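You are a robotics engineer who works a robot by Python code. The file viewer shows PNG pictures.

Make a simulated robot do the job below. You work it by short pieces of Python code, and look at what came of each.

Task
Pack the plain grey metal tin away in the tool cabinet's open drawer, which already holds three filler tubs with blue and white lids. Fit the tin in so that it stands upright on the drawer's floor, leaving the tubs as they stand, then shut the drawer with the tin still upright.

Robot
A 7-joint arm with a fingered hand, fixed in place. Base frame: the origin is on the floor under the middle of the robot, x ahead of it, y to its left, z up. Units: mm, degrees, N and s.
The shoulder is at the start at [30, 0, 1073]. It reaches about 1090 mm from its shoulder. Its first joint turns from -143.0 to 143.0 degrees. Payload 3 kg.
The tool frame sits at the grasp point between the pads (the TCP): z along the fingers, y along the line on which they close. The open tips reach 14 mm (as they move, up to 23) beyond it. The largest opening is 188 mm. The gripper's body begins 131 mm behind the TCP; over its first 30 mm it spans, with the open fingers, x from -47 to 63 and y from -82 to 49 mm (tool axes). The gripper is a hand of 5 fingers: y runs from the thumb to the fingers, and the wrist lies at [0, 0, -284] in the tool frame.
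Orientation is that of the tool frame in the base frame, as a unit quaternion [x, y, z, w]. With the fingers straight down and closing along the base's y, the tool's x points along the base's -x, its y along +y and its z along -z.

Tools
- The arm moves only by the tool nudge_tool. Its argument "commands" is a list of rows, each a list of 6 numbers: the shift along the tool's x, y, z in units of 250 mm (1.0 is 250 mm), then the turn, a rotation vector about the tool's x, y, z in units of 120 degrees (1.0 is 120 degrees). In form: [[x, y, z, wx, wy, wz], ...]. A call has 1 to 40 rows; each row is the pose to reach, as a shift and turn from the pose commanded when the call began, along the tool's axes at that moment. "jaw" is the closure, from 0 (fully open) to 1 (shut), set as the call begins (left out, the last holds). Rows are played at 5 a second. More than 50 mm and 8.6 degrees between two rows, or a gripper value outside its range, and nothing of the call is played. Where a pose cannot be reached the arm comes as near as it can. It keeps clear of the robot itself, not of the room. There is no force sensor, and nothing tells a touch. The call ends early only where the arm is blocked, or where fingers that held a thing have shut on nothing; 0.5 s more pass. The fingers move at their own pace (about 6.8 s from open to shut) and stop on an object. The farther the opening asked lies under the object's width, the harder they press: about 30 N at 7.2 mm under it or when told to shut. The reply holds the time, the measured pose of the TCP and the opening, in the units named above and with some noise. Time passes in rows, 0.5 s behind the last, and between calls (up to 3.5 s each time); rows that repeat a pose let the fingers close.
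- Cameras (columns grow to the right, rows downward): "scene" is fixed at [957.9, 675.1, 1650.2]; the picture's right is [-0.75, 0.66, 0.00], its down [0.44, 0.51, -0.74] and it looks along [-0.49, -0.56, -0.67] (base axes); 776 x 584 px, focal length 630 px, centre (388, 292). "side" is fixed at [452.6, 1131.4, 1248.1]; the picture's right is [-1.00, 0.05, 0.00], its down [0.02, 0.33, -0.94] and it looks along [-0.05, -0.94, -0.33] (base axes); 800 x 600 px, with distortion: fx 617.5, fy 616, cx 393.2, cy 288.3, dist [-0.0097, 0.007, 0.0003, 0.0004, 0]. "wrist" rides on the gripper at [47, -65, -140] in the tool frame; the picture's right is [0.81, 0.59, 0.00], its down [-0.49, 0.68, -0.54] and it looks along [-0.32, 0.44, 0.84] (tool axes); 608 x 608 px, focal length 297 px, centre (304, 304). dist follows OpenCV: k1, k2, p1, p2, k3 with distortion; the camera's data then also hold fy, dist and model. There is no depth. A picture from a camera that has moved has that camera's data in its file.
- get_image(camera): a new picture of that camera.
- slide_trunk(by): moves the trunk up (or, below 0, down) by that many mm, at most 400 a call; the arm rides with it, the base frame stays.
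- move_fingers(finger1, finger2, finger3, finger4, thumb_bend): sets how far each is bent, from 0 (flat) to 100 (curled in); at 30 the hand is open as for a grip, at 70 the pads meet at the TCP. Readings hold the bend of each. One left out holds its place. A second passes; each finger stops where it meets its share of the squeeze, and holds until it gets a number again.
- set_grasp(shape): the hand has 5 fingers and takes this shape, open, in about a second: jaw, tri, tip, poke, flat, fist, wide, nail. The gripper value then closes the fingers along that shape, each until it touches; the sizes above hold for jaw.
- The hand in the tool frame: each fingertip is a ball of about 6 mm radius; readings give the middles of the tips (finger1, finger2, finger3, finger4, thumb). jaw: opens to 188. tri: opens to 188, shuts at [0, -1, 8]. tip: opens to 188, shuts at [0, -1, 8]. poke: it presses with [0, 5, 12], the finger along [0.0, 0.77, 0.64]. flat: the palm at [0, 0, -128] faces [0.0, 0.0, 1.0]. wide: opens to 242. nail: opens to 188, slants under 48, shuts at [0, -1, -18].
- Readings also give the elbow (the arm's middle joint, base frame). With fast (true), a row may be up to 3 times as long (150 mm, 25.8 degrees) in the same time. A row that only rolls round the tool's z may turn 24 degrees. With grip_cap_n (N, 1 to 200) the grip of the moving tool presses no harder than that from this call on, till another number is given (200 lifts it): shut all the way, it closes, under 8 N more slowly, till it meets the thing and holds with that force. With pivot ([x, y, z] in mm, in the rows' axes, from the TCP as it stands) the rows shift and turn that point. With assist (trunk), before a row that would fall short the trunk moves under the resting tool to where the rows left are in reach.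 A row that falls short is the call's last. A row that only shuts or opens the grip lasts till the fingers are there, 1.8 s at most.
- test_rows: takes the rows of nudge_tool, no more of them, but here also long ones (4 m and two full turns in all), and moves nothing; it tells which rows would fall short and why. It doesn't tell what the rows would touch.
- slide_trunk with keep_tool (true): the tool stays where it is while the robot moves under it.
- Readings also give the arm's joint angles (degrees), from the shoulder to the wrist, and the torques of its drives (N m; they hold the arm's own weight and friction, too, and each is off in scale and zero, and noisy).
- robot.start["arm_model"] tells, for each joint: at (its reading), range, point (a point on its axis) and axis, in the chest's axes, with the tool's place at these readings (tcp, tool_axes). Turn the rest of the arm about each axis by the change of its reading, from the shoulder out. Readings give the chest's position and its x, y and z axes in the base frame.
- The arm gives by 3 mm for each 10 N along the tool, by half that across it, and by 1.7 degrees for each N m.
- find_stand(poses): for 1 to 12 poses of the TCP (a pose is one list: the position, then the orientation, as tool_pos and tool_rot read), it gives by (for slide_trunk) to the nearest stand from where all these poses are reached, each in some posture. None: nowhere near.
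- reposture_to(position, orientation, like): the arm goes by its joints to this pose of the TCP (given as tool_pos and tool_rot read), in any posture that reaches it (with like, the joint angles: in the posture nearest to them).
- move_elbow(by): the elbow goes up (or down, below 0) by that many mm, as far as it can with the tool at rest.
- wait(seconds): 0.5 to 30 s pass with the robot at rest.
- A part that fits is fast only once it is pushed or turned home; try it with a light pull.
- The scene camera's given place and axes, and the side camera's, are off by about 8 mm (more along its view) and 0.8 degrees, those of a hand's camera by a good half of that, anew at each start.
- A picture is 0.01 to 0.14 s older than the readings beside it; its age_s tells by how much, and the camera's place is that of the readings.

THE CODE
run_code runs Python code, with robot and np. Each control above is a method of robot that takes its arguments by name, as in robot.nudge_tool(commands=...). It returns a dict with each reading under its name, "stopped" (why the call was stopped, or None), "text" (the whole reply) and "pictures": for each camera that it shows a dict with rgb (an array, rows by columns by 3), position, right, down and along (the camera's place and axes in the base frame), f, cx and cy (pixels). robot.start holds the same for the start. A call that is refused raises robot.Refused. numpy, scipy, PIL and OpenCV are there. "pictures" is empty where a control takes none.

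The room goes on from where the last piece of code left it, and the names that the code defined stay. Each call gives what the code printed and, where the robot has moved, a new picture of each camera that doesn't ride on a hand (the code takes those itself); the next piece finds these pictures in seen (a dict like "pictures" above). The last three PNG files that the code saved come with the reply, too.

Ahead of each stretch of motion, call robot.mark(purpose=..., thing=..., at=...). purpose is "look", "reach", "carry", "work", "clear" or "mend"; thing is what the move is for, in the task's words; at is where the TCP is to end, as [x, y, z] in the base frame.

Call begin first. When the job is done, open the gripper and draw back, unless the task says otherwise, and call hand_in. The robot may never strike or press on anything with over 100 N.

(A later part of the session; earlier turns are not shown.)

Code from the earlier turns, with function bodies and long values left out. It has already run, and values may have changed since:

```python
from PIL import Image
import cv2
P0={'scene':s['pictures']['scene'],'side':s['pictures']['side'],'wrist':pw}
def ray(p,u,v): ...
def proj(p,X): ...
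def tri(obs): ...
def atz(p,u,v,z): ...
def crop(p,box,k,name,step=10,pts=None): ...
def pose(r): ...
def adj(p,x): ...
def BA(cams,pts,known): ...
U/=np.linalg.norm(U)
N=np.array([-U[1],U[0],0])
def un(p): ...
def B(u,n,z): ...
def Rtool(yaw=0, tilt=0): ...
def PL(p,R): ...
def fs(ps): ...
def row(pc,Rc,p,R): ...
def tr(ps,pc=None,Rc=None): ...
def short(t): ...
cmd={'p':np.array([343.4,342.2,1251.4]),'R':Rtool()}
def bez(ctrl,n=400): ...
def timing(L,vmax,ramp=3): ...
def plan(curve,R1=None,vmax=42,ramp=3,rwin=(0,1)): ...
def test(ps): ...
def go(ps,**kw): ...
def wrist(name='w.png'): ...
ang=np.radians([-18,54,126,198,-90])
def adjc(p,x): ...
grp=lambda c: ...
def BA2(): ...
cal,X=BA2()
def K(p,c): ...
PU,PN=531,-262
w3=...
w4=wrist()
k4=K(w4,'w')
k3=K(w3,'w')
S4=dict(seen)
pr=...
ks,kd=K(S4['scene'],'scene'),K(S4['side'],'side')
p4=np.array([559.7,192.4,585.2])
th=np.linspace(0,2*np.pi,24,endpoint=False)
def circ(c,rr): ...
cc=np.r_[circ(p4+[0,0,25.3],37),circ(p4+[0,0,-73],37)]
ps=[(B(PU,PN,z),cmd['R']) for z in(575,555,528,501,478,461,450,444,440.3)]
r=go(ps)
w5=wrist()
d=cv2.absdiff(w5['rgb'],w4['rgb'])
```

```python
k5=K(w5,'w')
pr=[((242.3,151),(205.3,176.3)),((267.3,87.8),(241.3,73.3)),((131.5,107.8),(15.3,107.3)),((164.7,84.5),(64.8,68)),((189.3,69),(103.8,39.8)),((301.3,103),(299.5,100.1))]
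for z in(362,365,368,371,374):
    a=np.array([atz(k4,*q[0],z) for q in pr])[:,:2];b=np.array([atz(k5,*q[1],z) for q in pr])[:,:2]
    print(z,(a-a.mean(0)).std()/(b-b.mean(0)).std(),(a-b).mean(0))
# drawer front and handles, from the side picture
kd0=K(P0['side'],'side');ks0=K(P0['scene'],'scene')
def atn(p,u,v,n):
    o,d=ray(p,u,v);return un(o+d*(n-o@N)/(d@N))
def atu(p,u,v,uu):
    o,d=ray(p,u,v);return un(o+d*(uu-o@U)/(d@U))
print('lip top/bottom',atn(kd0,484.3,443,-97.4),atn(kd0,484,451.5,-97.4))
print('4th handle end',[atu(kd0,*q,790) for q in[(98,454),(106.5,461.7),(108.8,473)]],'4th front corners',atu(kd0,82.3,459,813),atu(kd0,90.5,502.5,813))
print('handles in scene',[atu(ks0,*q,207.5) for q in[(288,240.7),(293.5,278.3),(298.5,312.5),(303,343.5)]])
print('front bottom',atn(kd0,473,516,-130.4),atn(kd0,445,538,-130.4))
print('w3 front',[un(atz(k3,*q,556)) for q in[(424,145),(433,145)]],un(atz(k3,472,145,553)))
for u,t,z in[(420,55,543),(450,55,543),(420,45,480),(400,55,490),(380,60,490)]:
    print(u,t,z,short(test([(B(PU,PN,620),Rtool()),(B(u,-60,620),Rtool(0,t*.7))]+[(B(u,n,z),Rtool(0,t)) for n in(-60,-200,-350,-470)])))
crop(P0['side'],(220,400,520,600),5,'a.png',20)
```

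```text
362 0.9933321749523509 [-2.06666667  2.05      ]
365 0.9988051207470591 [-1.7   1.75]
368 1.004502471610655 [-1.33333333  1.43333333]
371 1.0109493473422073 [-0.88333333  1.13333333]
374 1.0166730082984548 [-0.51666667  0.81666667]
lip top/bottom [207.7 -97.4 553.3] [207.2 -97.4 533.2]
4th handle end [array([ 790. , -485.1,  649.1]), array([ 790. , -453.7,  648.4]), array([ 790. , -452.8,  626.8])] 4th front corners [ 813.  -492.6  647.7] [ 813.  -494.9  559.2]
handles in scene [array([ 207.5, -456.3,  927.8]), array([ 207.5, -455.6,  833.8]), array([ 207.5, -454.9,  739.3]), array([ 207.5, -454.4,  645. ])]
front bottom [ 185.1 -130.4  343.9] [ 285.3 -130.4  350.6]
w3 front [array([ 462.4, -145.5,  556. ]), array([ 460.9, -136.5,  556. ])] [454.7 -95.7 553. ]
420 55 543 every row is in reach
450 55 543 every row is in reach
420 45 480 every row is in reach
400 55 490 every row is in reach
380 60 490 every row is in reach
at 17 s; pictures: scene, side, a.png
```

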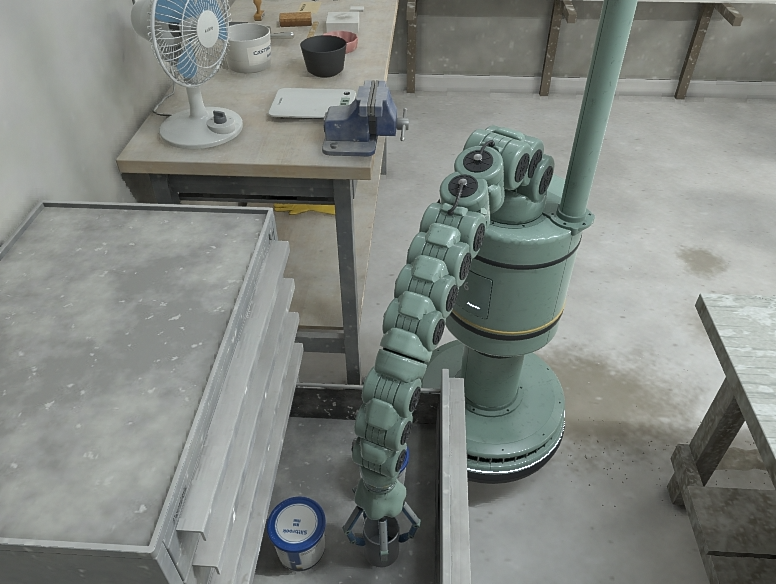

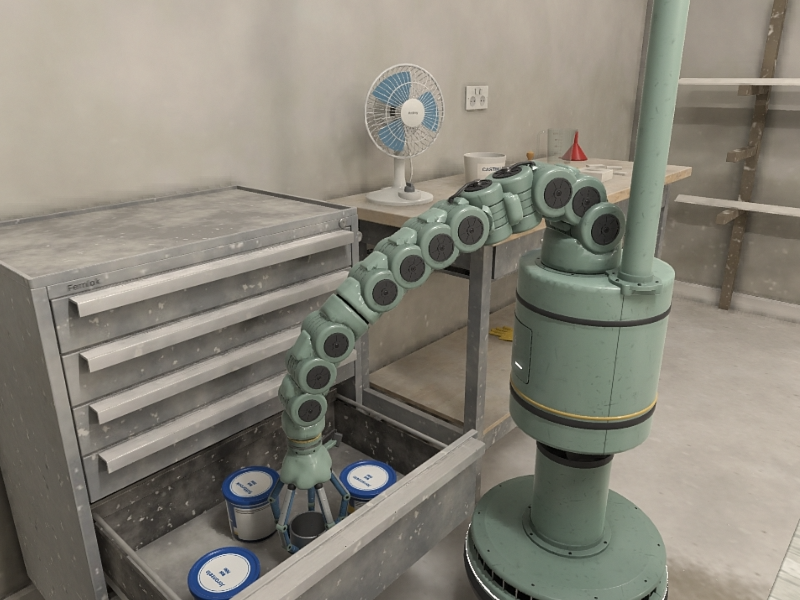

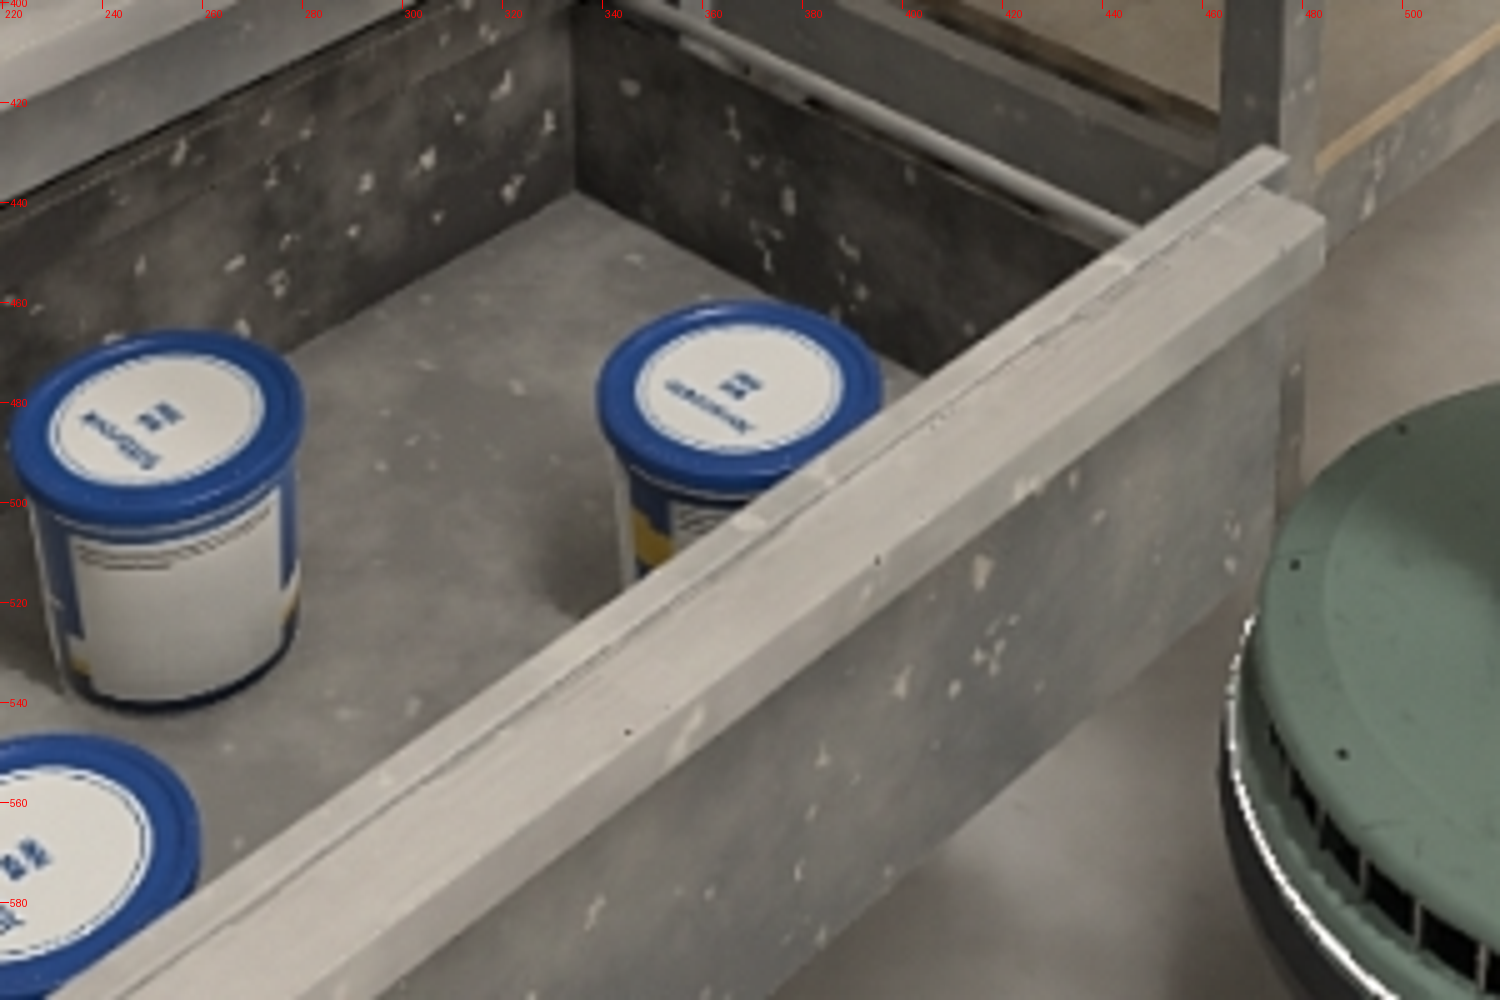

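```python
kw0=K(P0['wrist'],'w')
for z in(700,750,800,850): print(z,un(atz(ks0,700,294,z)),un(atz(ks0,776,440,z)),un(atz(kw0,589,0,z)),un(atz(kw0,521,138,z)),un(atz(kd0,799,517,z)))
robot.mark(purpose='clear',thing='plain grey metal tin',at=[float(a) for a in B(PU,PN,585)])
r=go([(cmd['p'],cmd['R'])],jaw=0.47)
if r['opening']>90:
    r=go(plan(bez([cmd['p'],B(PU,PN,585)]),vmax=38,ramp=2))
w6=wrist()
```

```text
700 [ 55.3 427.4 700. ] [445.4 443.7 700. ] [179.7 429.7 700. ] [382.7 428.7 700. ] [271.1 428.7 700. ]
750 [112.8 394.2 750. ] [482.4 409.7 750. ] [196.2 397.8 750. ] [384.4 396.9 750. ] [348.1 432.9 750. ]
800 [170.2 361.1 800. ] [519.4 375.7 800. ] [212.7 365.9 800. ] [386.2 365.  800. ] [425.1 437.2 800. ]
850 [227.7 327.9 850. ] [556.4 341.7 850. ] [229.2 333.9 850. ] [387.9 333.2 850. ] [502.2 441.4 850. ]
t: 18.4
tool_pos: [558.4, 192.3, 439.9]
tool_rot: [-0.001, 1.0, 0.001, 0.0]
opening: 99.1
shape: jaw
bend: [49.0, 49.0, 49.0, 49.0, 49.0]
fingertips: [[52.9, -16.8, 6.7], [33.0, 45.2, 7.9], [-33.3, 45.0, 7.0], [-52.9, -17.3, 7.1], [0.5, -55.9, 6.9]]
joint angles: [-13.5, 36.0, -4.1, 5.7, -3.3, 16.5, -66.6]
joint torques: [-0.49, -15.47, -2.16, -2.17, 0.25, -0.15, 0.02]
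elbow: [429.1, 137.1, 910.7]
joints allow a turn about the tool's z of: [250.0, -110.0]
trunk travel left (down, up): [-6.0, 484.0]
chest position: [-0.9, 0.0, 983.4]
chest axes: [[1.0, 0.0, 0.0], [0.0, 1.0, 0.0], [0.0, 0.0, 1.0]]
stopped None err [-1.7  0.1 -0.4] [0.11 0.   0.11] un [ 529.9 -260.8  439.9]
t: 20.1
tool_pos: [559.7, 191.0, 584.6]
tool_rot: [-0.001, 1.0, 0.001, 0.0]
opening: 99.1
shape: jaw
bend: [49.0, 49.0, 49.0, 49.0, 49.0]
fingertips: [[52.9, -16.8, 6.7], [33.0, 45.2, 7.9], [-33.3, 45.0, 7.0], [-52.9, -17.3, 7.1], [0.5, -55.9, 6.9]]
joint angles: [-11.4, 26.8, -6.5, 12.7, 2.8, 16.2, -67.7]
joint torques: [-0.71, -16.4, -1.27, -1.88, 0.17, -0.3, 0.06]
elbow: [434.1, 138.2, 1054.2]
joints allow a turn about the tool's z of: [260.0, -120.0]
trunk travel left (down, up): [-6.0, 484.0]
chest position: [-0.9, 0.0, 983.4]
chest axes: [[1.0, 0.0, 0.0], [0.0, 1.0, 0.0], [0.0, 0.0, 1.0]]
stopped None err [-0.4 -1.2 -0.4] [0.11 0.   0.11] un [ 529.9 -262.6  584.6]
at 20 s; pictures: scene, side, w.png
```

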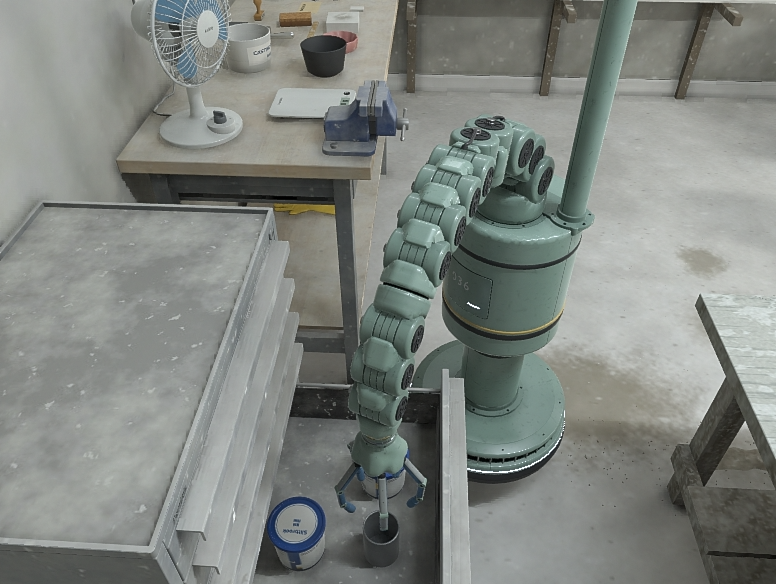

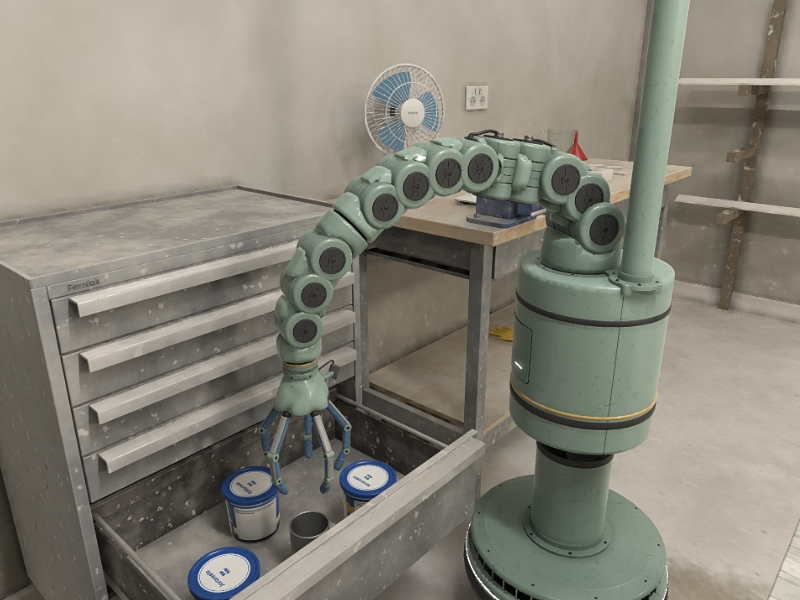

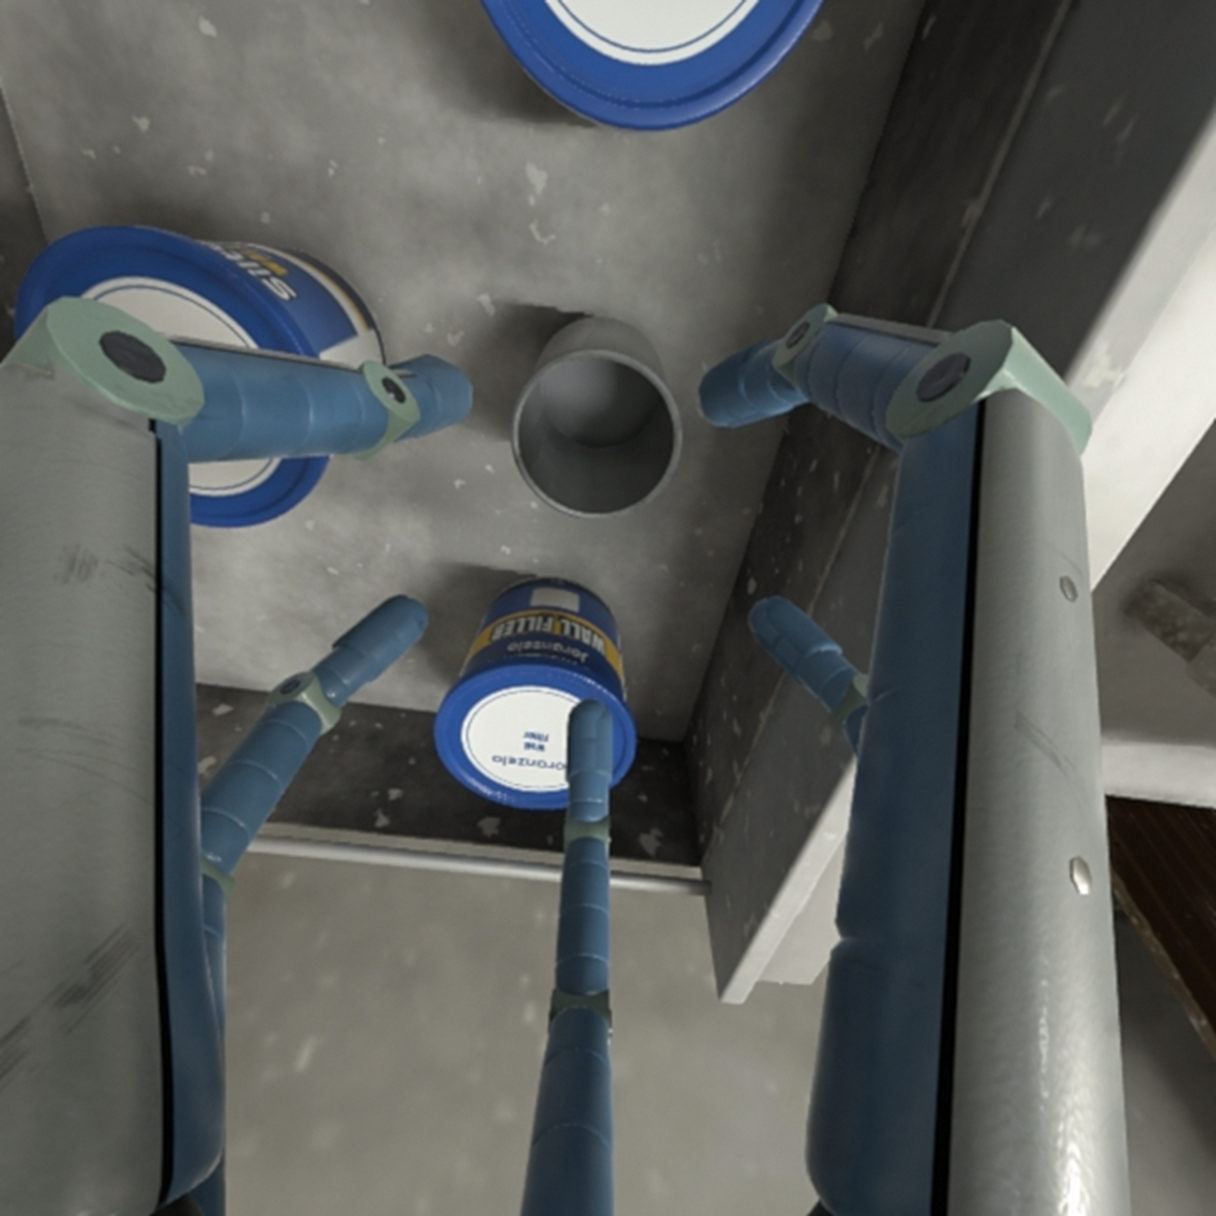

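```python
QU=450;RP=Rtool(9,55)
cur=bez([cmd['p'],B(525,-245,665),B(480,-130,680),B(QU,-35,650),B(QU,-52,544)])
ps=plan(cur,R1=RP,vmax=23,ramp=2)
push=[(B(QU,n,544),RP) for n in np.linspace(-70,-445,12)]
t=test(ps+push);print(len(ps),short(t))
# clearance of the fingers (kept as open as now) to the drawer front and handle
F=np.array([[rr*np.cos(a),rr*np.sin(a),z] for a in ang for rr,z in[(56,8),(73,-24),(76,-76)]])
cl=[]
for p,R in ps:
    W=p+R.apply(F);n=W@N;dn=np.maximum(0,np.maximum(-146-n,n+95));dz=np.maximum(0,W[:,2]-557);cl.append(round(float(np.hypot(dn,dz).min()-7)))
print(cl)
if t.startswith('every') and min(cl[:12])>15 and min(cl)>0:
    robot.mark(purpose='reach',thing='open drawer',at=[float(a) for a in B(QU,-52,544)])
    r=go(ps,jaw=1.0,grip_cap_n=200)
    w7=wrist()
```

```text
17 every row is in reach
[57, 58, 59, 59, 60, 62, 62, 60, 55, 54, 55, 52, 45, 42, 33, 21, 15]
t: 24.0
tool_pos: [353.4, 282.0, 543.9]
tool_rot: [-0.069, 0.885, -0.348, 0.301]
opening: 0.0
shape: jaw
bend: [69.0, 69.0, 69.0, 68.0, 70.0]
fingertips: [[7.7, -2.2, 8.1], [5.3, 7.5, 9.9], [-4.7, 6.4, 9.6], [-9.3, -2.6, 8.5], [0.1, -6.9, 9.0]]
joint angles: [-46.1, 35.4, -19.8, 10.3, -46.5, 28.9, 14.6]
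joint torques: [-0.3, -11.87, -3.45, -1.51, -0.43, 0.78, 0.04]
elbow: [157.3, 372.3, 910.4]
joints allow a turn about the tool's z of: [150.0, -180.0]
trunk travel left (down, up): [-6.0, 484.0]
chest position: [0.6, 0.7, 982.5]
chest axes: [[1.0, 0.0001, -0.0001], [-0.0001, 1.0, 0.0001], [0.0001, -0.0001, 1.0]]
stopped None err [-0.6 -0.7 -0.1] [ 0.26  0.03 -0.  ] un [449.1 -52.1 543.9]
at 24 s; pictures: scene, side, w.png
```

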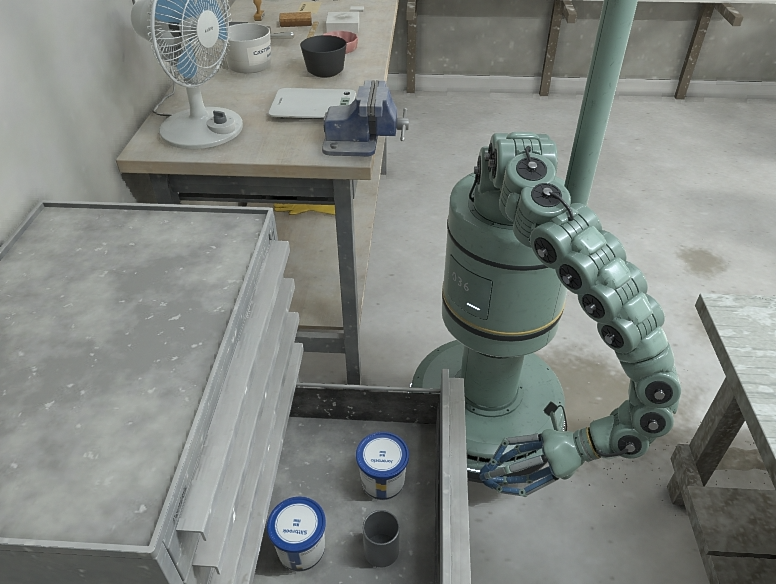

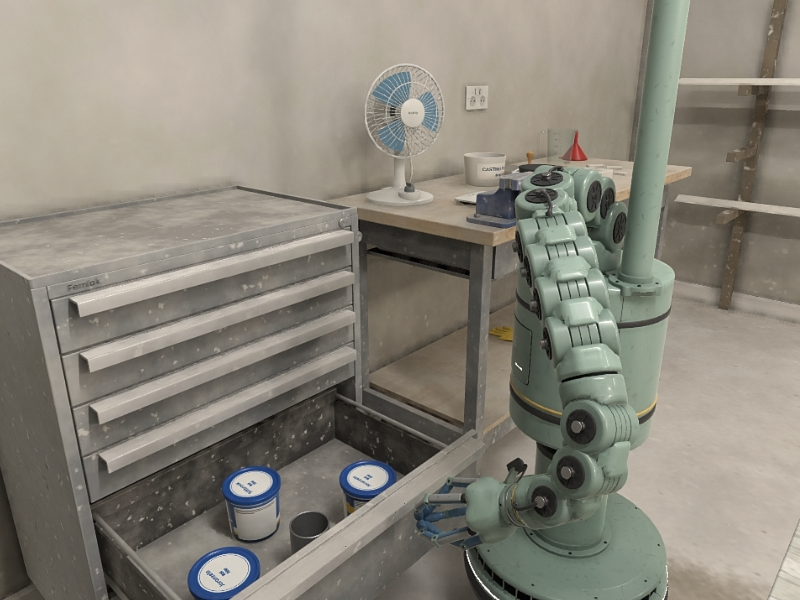

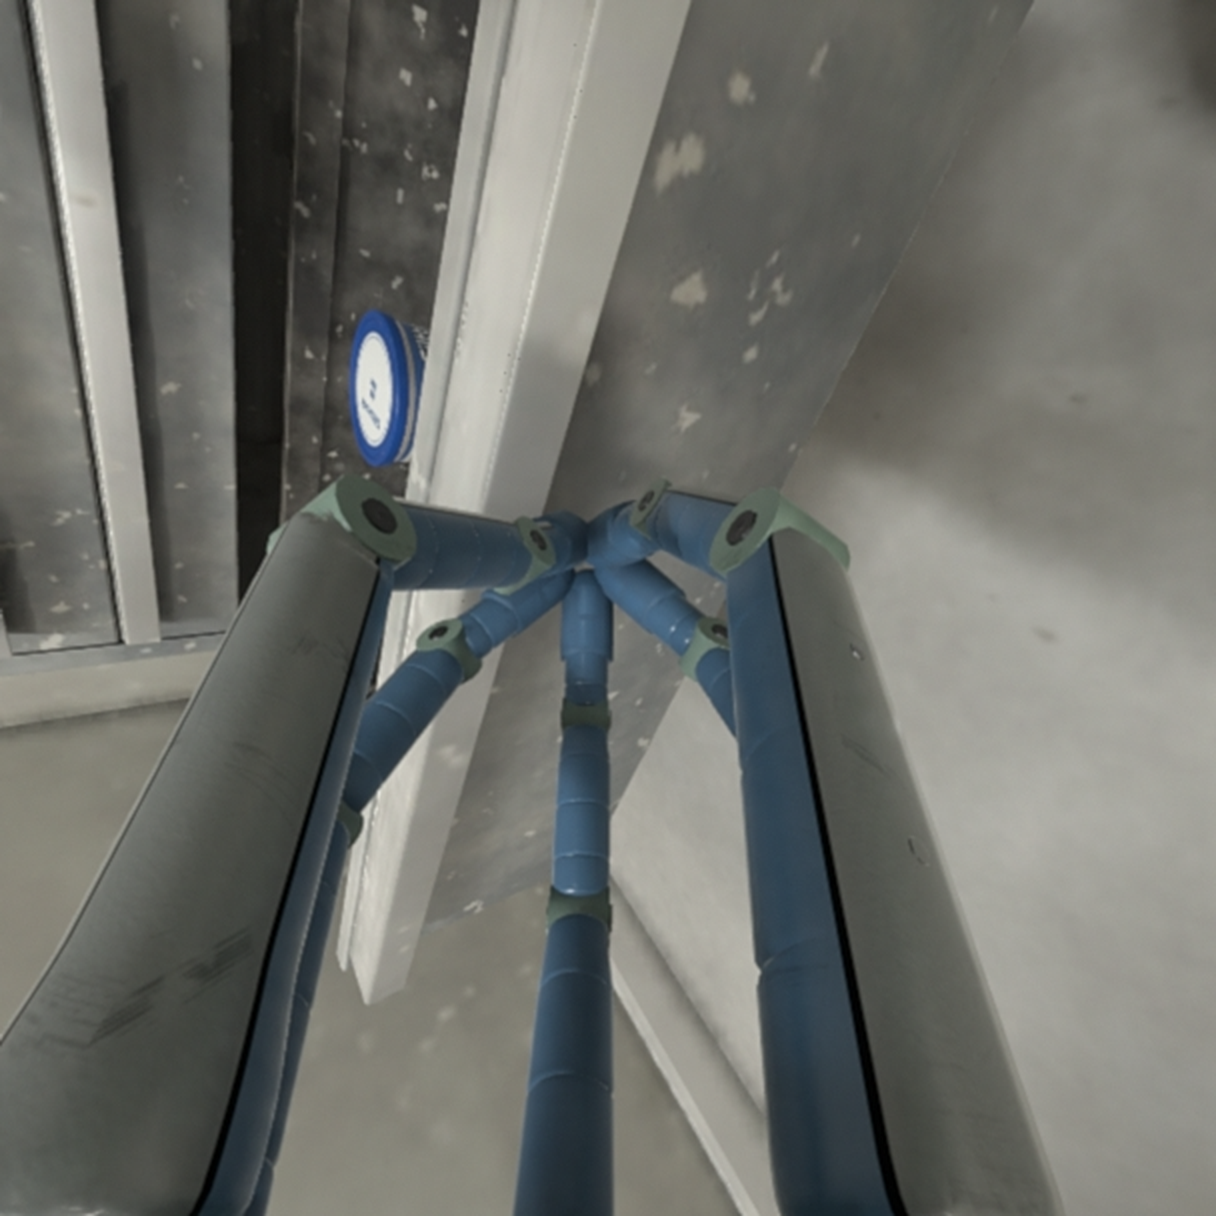

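```python
k7=K(w7,'w');r7=r;S7=dict(seen)
print('top',[atn(k7,*q,-96) for q in[(299,0),(243,250)]],'bottom',[atn(k7,*q,-96) for q in[(346,0),(272,255)]])
print('4th lip',[atn(k7,*q,-454.5) for q in[(17,0),(50,0),(62,320),(80,320)]])
p7,R7=pose(r7)
print([un(p7+R7.apply(t)) for t in r7['fingertips']])
ks,kd=K(S7['scene'],'scene'),K(S7['side'],'side')
print('front speck',un(tri([(k7,344,145),(kd,415.7,513.5)])[0]))
# knuckle of the thumb: intersect with the thumb's plane (tool x = +7 for the visible pin)
for uv in[(269,270),(189.5,257)]:
    o,d=ray(k7,*uv);o=R7.inv().apply(o-p7);d=R7.inv().apply(d);q=o+d*(7-o[0])/d[0];q[0]=0;print(q.round(1),un(p7+R7.apply(q)))
crop(S7['scene'],(430,410,590,520),7,'a.png')
```

```text
top [array([339.2, -96. , 554.8]), array([452.3, -96. , 554.1])] bottom [array([330.2, -96. , 532.4]), array([455.7, -96. , 532.5])]
4th lip [array([ 375.7, -454.5,  648.1]), array([ 365.4, -454.5,  622.3]), array([ 784.4, -454.5,  649.2]), array([ 788.6, -454.5,  625. ])]
[array([441.6, -57.1, 536.9]), array([449.3, -54.9, 530.7]), array([456.7, -58.6, 536.4]), array([455.1, -63.4, 545.2]), array([445. , -62.6, 543.2])]
front speck [ 384.9 -127.2  475. ]
[  0.  -26.6 -33.3] [433.3 -37.2 580.6]
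[  0.  -52.6 -68.5] [417.8 -20.6 618. ]
at 24 s; pictures: a.png
```

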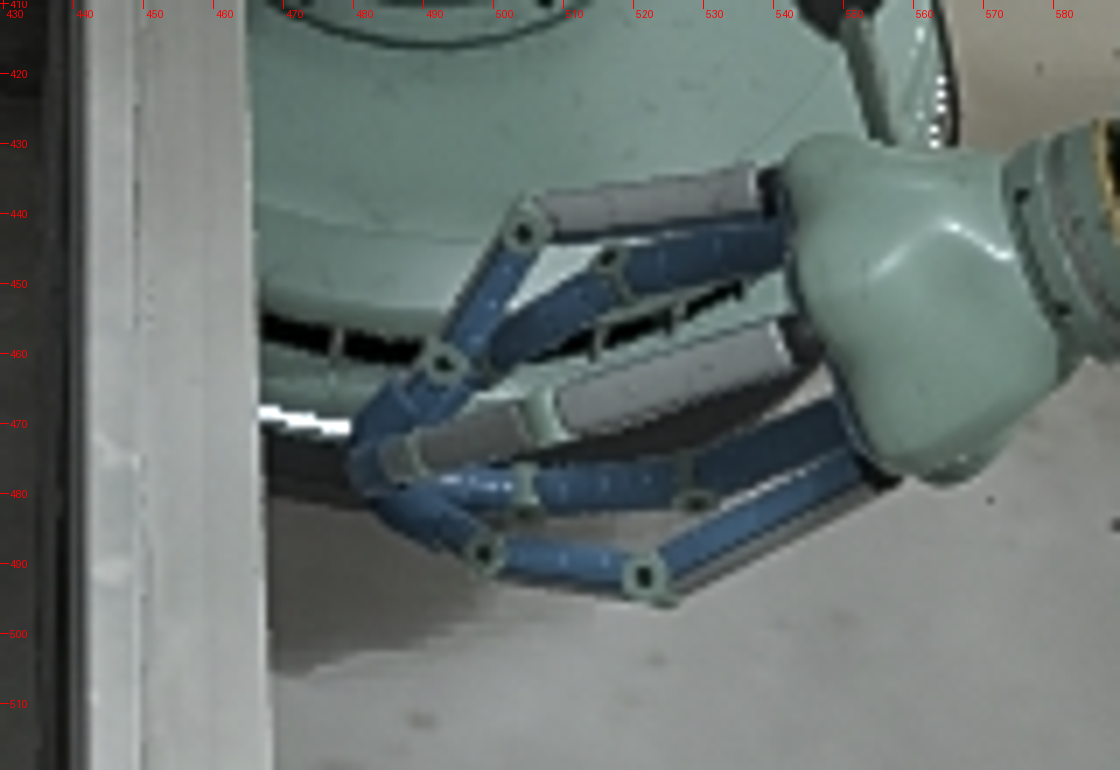

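```python
robot.mark(purpose='work',thing='open drawer',at=[float(a) for a in B(QU,-441,544)])
r=go([(B(QU,n,544),RP) for n in(-60,-69,-76,-82,-89,-97)])
w8=wrist()
a=robot.get_image(camera='scene')['pictures']['scene']
crop(a,(400,350,560,520),6,'a.png',10,[(463,377.8),(441.7,368.7)])
```

```text
t: 25.7
tool_pos: [385.6, 251.7, 545.9]
tool_rot: [-0.069, 0.885, -0.348, 0.301]
opening: 0.0
shape: jaw
bend: [70.0, 70.0, 71.0, 70.0, 71.0]
fingertips: [[5.2, -2.3, 7.1], [3.0, 4.5, 8.1], [-1.7, 3.1, 7.1], [-5.9, -1.9, 5.6], [0.2, -4.4, 7.1]]
joint angles: [-48.1, 33.4, -16.4, 13.6, -47.8, 25.4, 16.9]
joint torques: [0.69, -12.37, -0.25, 3.08, -0.49, 3.15, -0.01]
elbow: [175.4, 367.9, 920.6]
joints allow a turn about the tool's z of: [150.0, -180.0]
trunk travel left (down, up): [-6.0, 484.0]
chest position: [1.4, 0.0, 980.0]
chest axes: [[1.0, 0.0, 0.0001], [0.0, 1.0, -0.0001], [-0.0001, 0.0001, 1.0]]
stopped None err [-0.3  0.7  1.9] [ 0.26  0.03 -0.  ] un [450.3 -96.3 545.9]
at 26 s; pictures: scene, side, w.png, a.png
```

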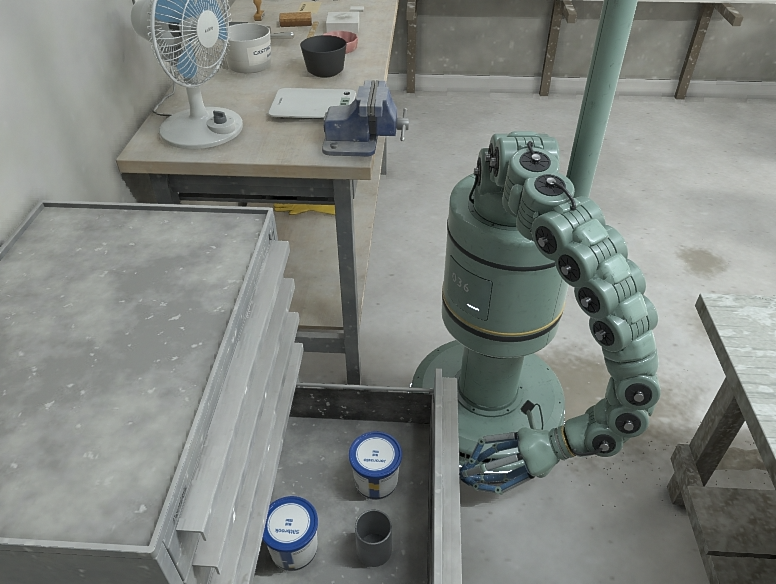

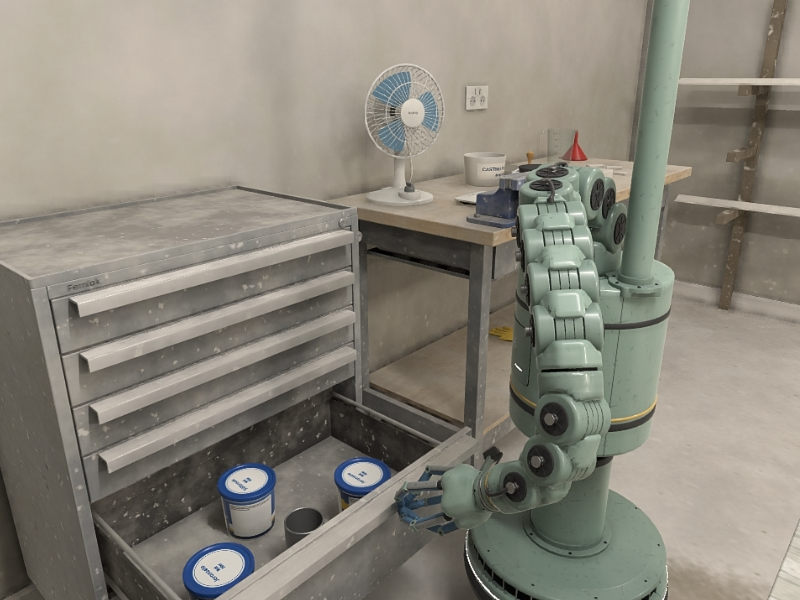

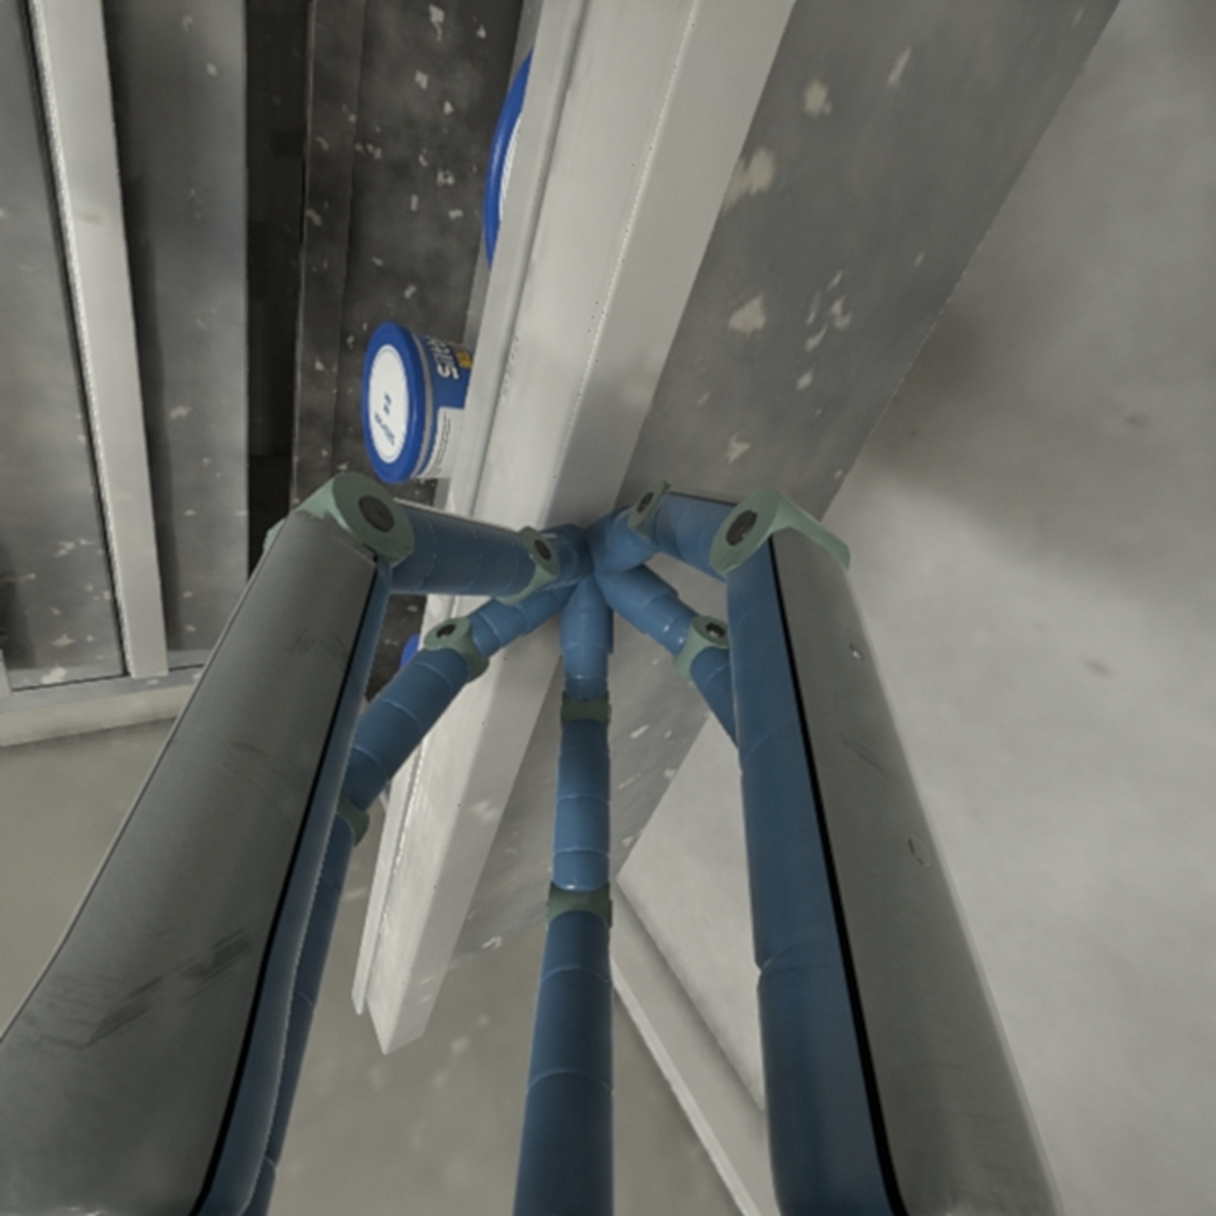

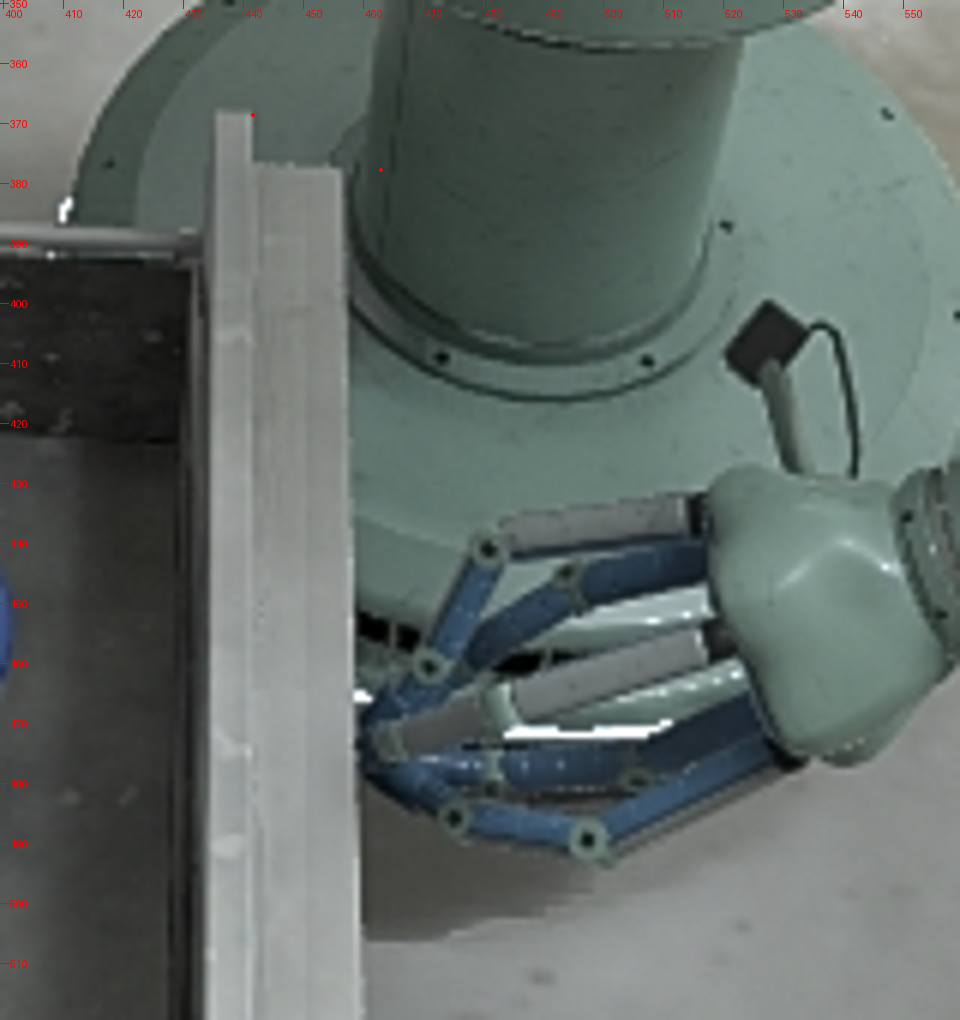

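```python
steps=np.array([4,8,12]+[15]*18+[13,11,9,7,5,3,2.]);ns=-97-np.cumsum(steps)*(344/steps.sum())
ps=[(B(QU,n,544),RP) for n in ns]
t=test(ps);print(len(ps),short(t))
if t.startswith('every'):
    r=go(ps)
    w9=wrist()
    a=robot.get_image(camera='scene')['pictures']['scene'];b=robot.get_image(camera='side')['pictures']['side']
    crop(a,(240,220,360,400),6,'a.png',10,proj(ks0,[B(207.5,-454.5,552)]))
    crop(b,(50,380,230,600),5,'b.png',10)
```

```text
28 every row is in reach
t: 31.6
tool_pos: [628.5, 7.9, 544.5]
tool_rot: [-0.07, 0.884, -0.35, 0.301]
opening: 0.0
shape: jaw
bend: [70.0, 70.0, 71.0, 70.0, 71.0]
fingertips: [[5.9, -2.0, 7.8], [3.0, 4.5, 8.1], [-1.7, 3.1, 7.1], [-5.9, -1.9, 5.6], [0.2, -4.4, 7.1]]
joint angles: [-17.7, 32.2, -7.6, 17.1, -91.5, 18.2, 17.0]
joint torques: [-0.18, -14.78, -2.09, -1.78, -0.28, 0.93, 0.05]
elbow: [387.3, 181.7, 922.4]
joints allow a turn about the tool's z of: [170.0, -190.0]
trunk travel left (down, up): [-6.0, 484.0]
chest position: [1.5, -0.1, 980.0]
chest axes: [[1.0, 0.0, 0.0], [0.0, 1.0, 0.0], [0.0, 0.0, 1.0]]
stopped None err [-1.5 -0.7  0.5] [-0.02  0.02  0.04] un [ 448.4 -440.4  544.5]
at 32 s; pictures: scene, side, w.png, a.png, b.png
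```

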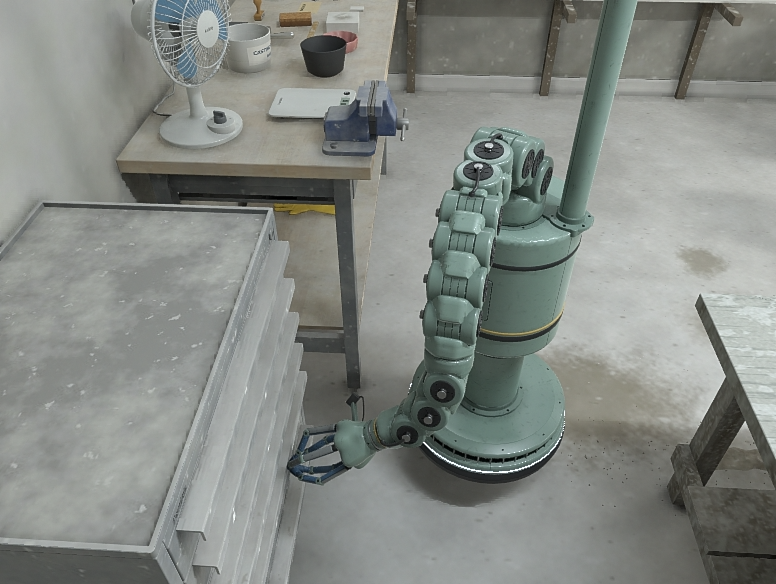

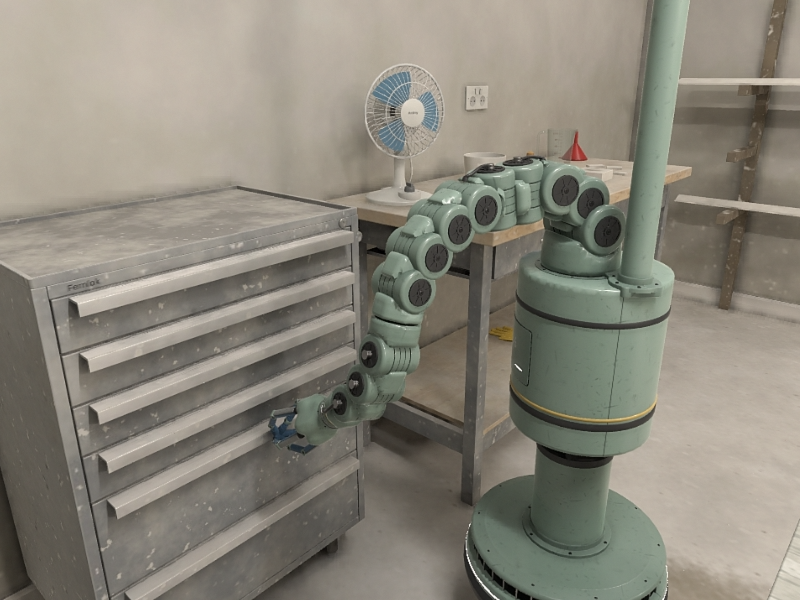

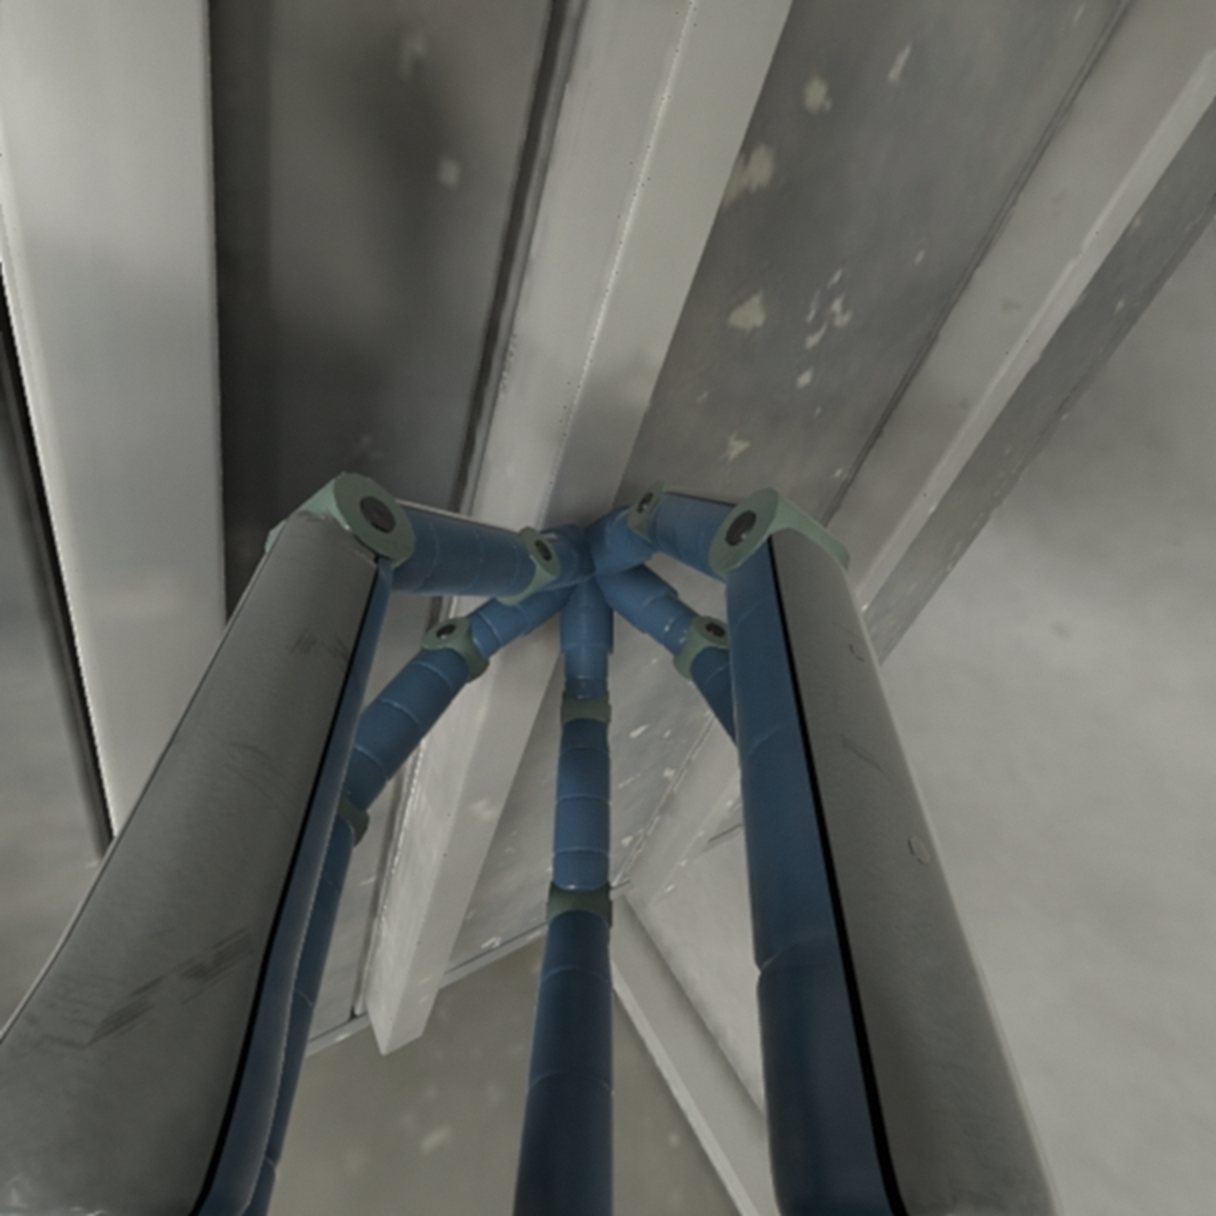

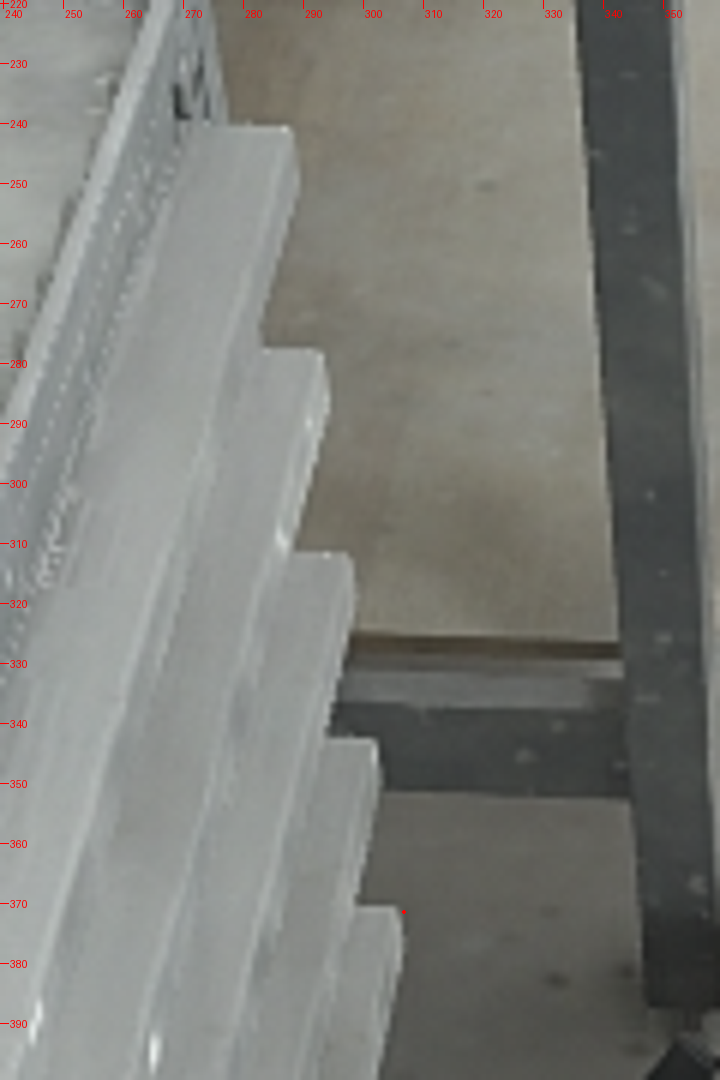

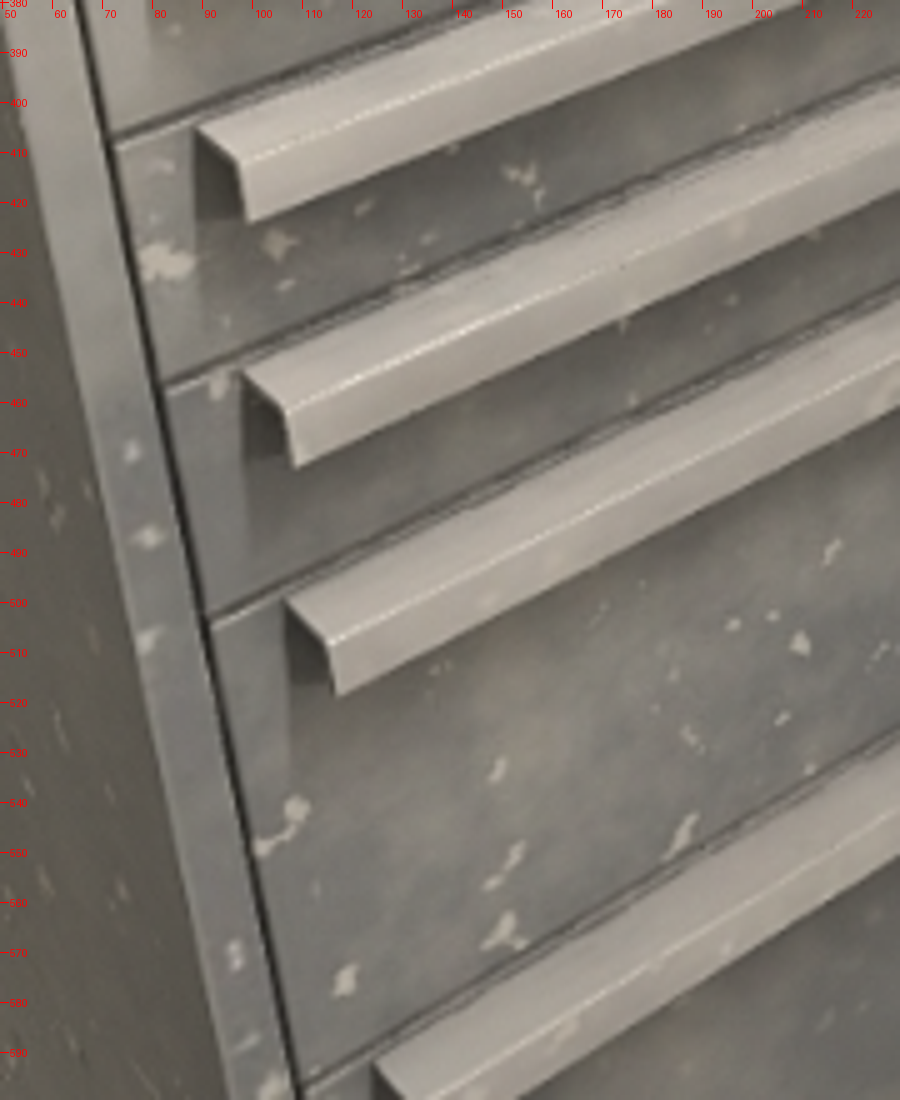

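```python
end=B(QU,-270,660)
ps=plan(bez([cmd['p'],B(QU,-360,560),end]),R1=Rtool(9,35),vmax=28,ramp=2)
t=test(ps);print(len(ps),short(t))
if t.startswith('every'):
    robot.mark(purpose='clear',thing='drawer',at=[float(v) for v in end])
    r=go(ps,jaw=0.0)
    a2=robot.get_image(camera='scene')['pictures']['scene'];b2=robot.get_image(camera='side')['pictures']['side']
    crop(a2,(240,220,360,400),6,'a.png',10,proj(ks0,[B(207.5,-454.5,552)]))
    crop(b2,(50,380,230,600),5,'b.png',10)
    w10=wrist()
```

```text
10 every row is in reach
t: 34.2
tool_pos: [506.8, 129.8, 659.1]
tool_rot: [-0.077, 0.951, -0.228, 0.195]
opening: 187.9
shape: jaw
bend: [30.0, 30.0, 30.0, 30.0, 30.0]
fingertips: [[95.4, -30.6, 8.7], [58.8, 81.5, 7.9], [-58.4, 80.3, 8.3], [-95.1, -31.3, 7.7], [0.0, -101.4, 7.0]]
joint angles: [-39.5, 19.9, 1.2, 25.6, -73.4, 12.5, 5.9]
joint torques: [-1.1, -13.4, -2.26, -0.96, 0.0, 0.43, -0.01]
elbow: [324.9, 233.0, 1118.3]
joints allow a turn about the tool's z of: [200.0, -180.0]
trunk travel left (down, up): [-6.0, 484.0]
chest position: [1.9, 0.9, 982.5]
chest axes: [[1.0, 0.0, 0.0], [0.0, 1.0, 0.0], [0.0, 0.0, 1.0]]
stopped None err [-1.9  0.7 -0.9] [-0.06  0.18  0.2 ] un [ 449.2 -268.2  659.1]
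at 34 s; pictures: scene, side, a.png, b.png, w.png
```

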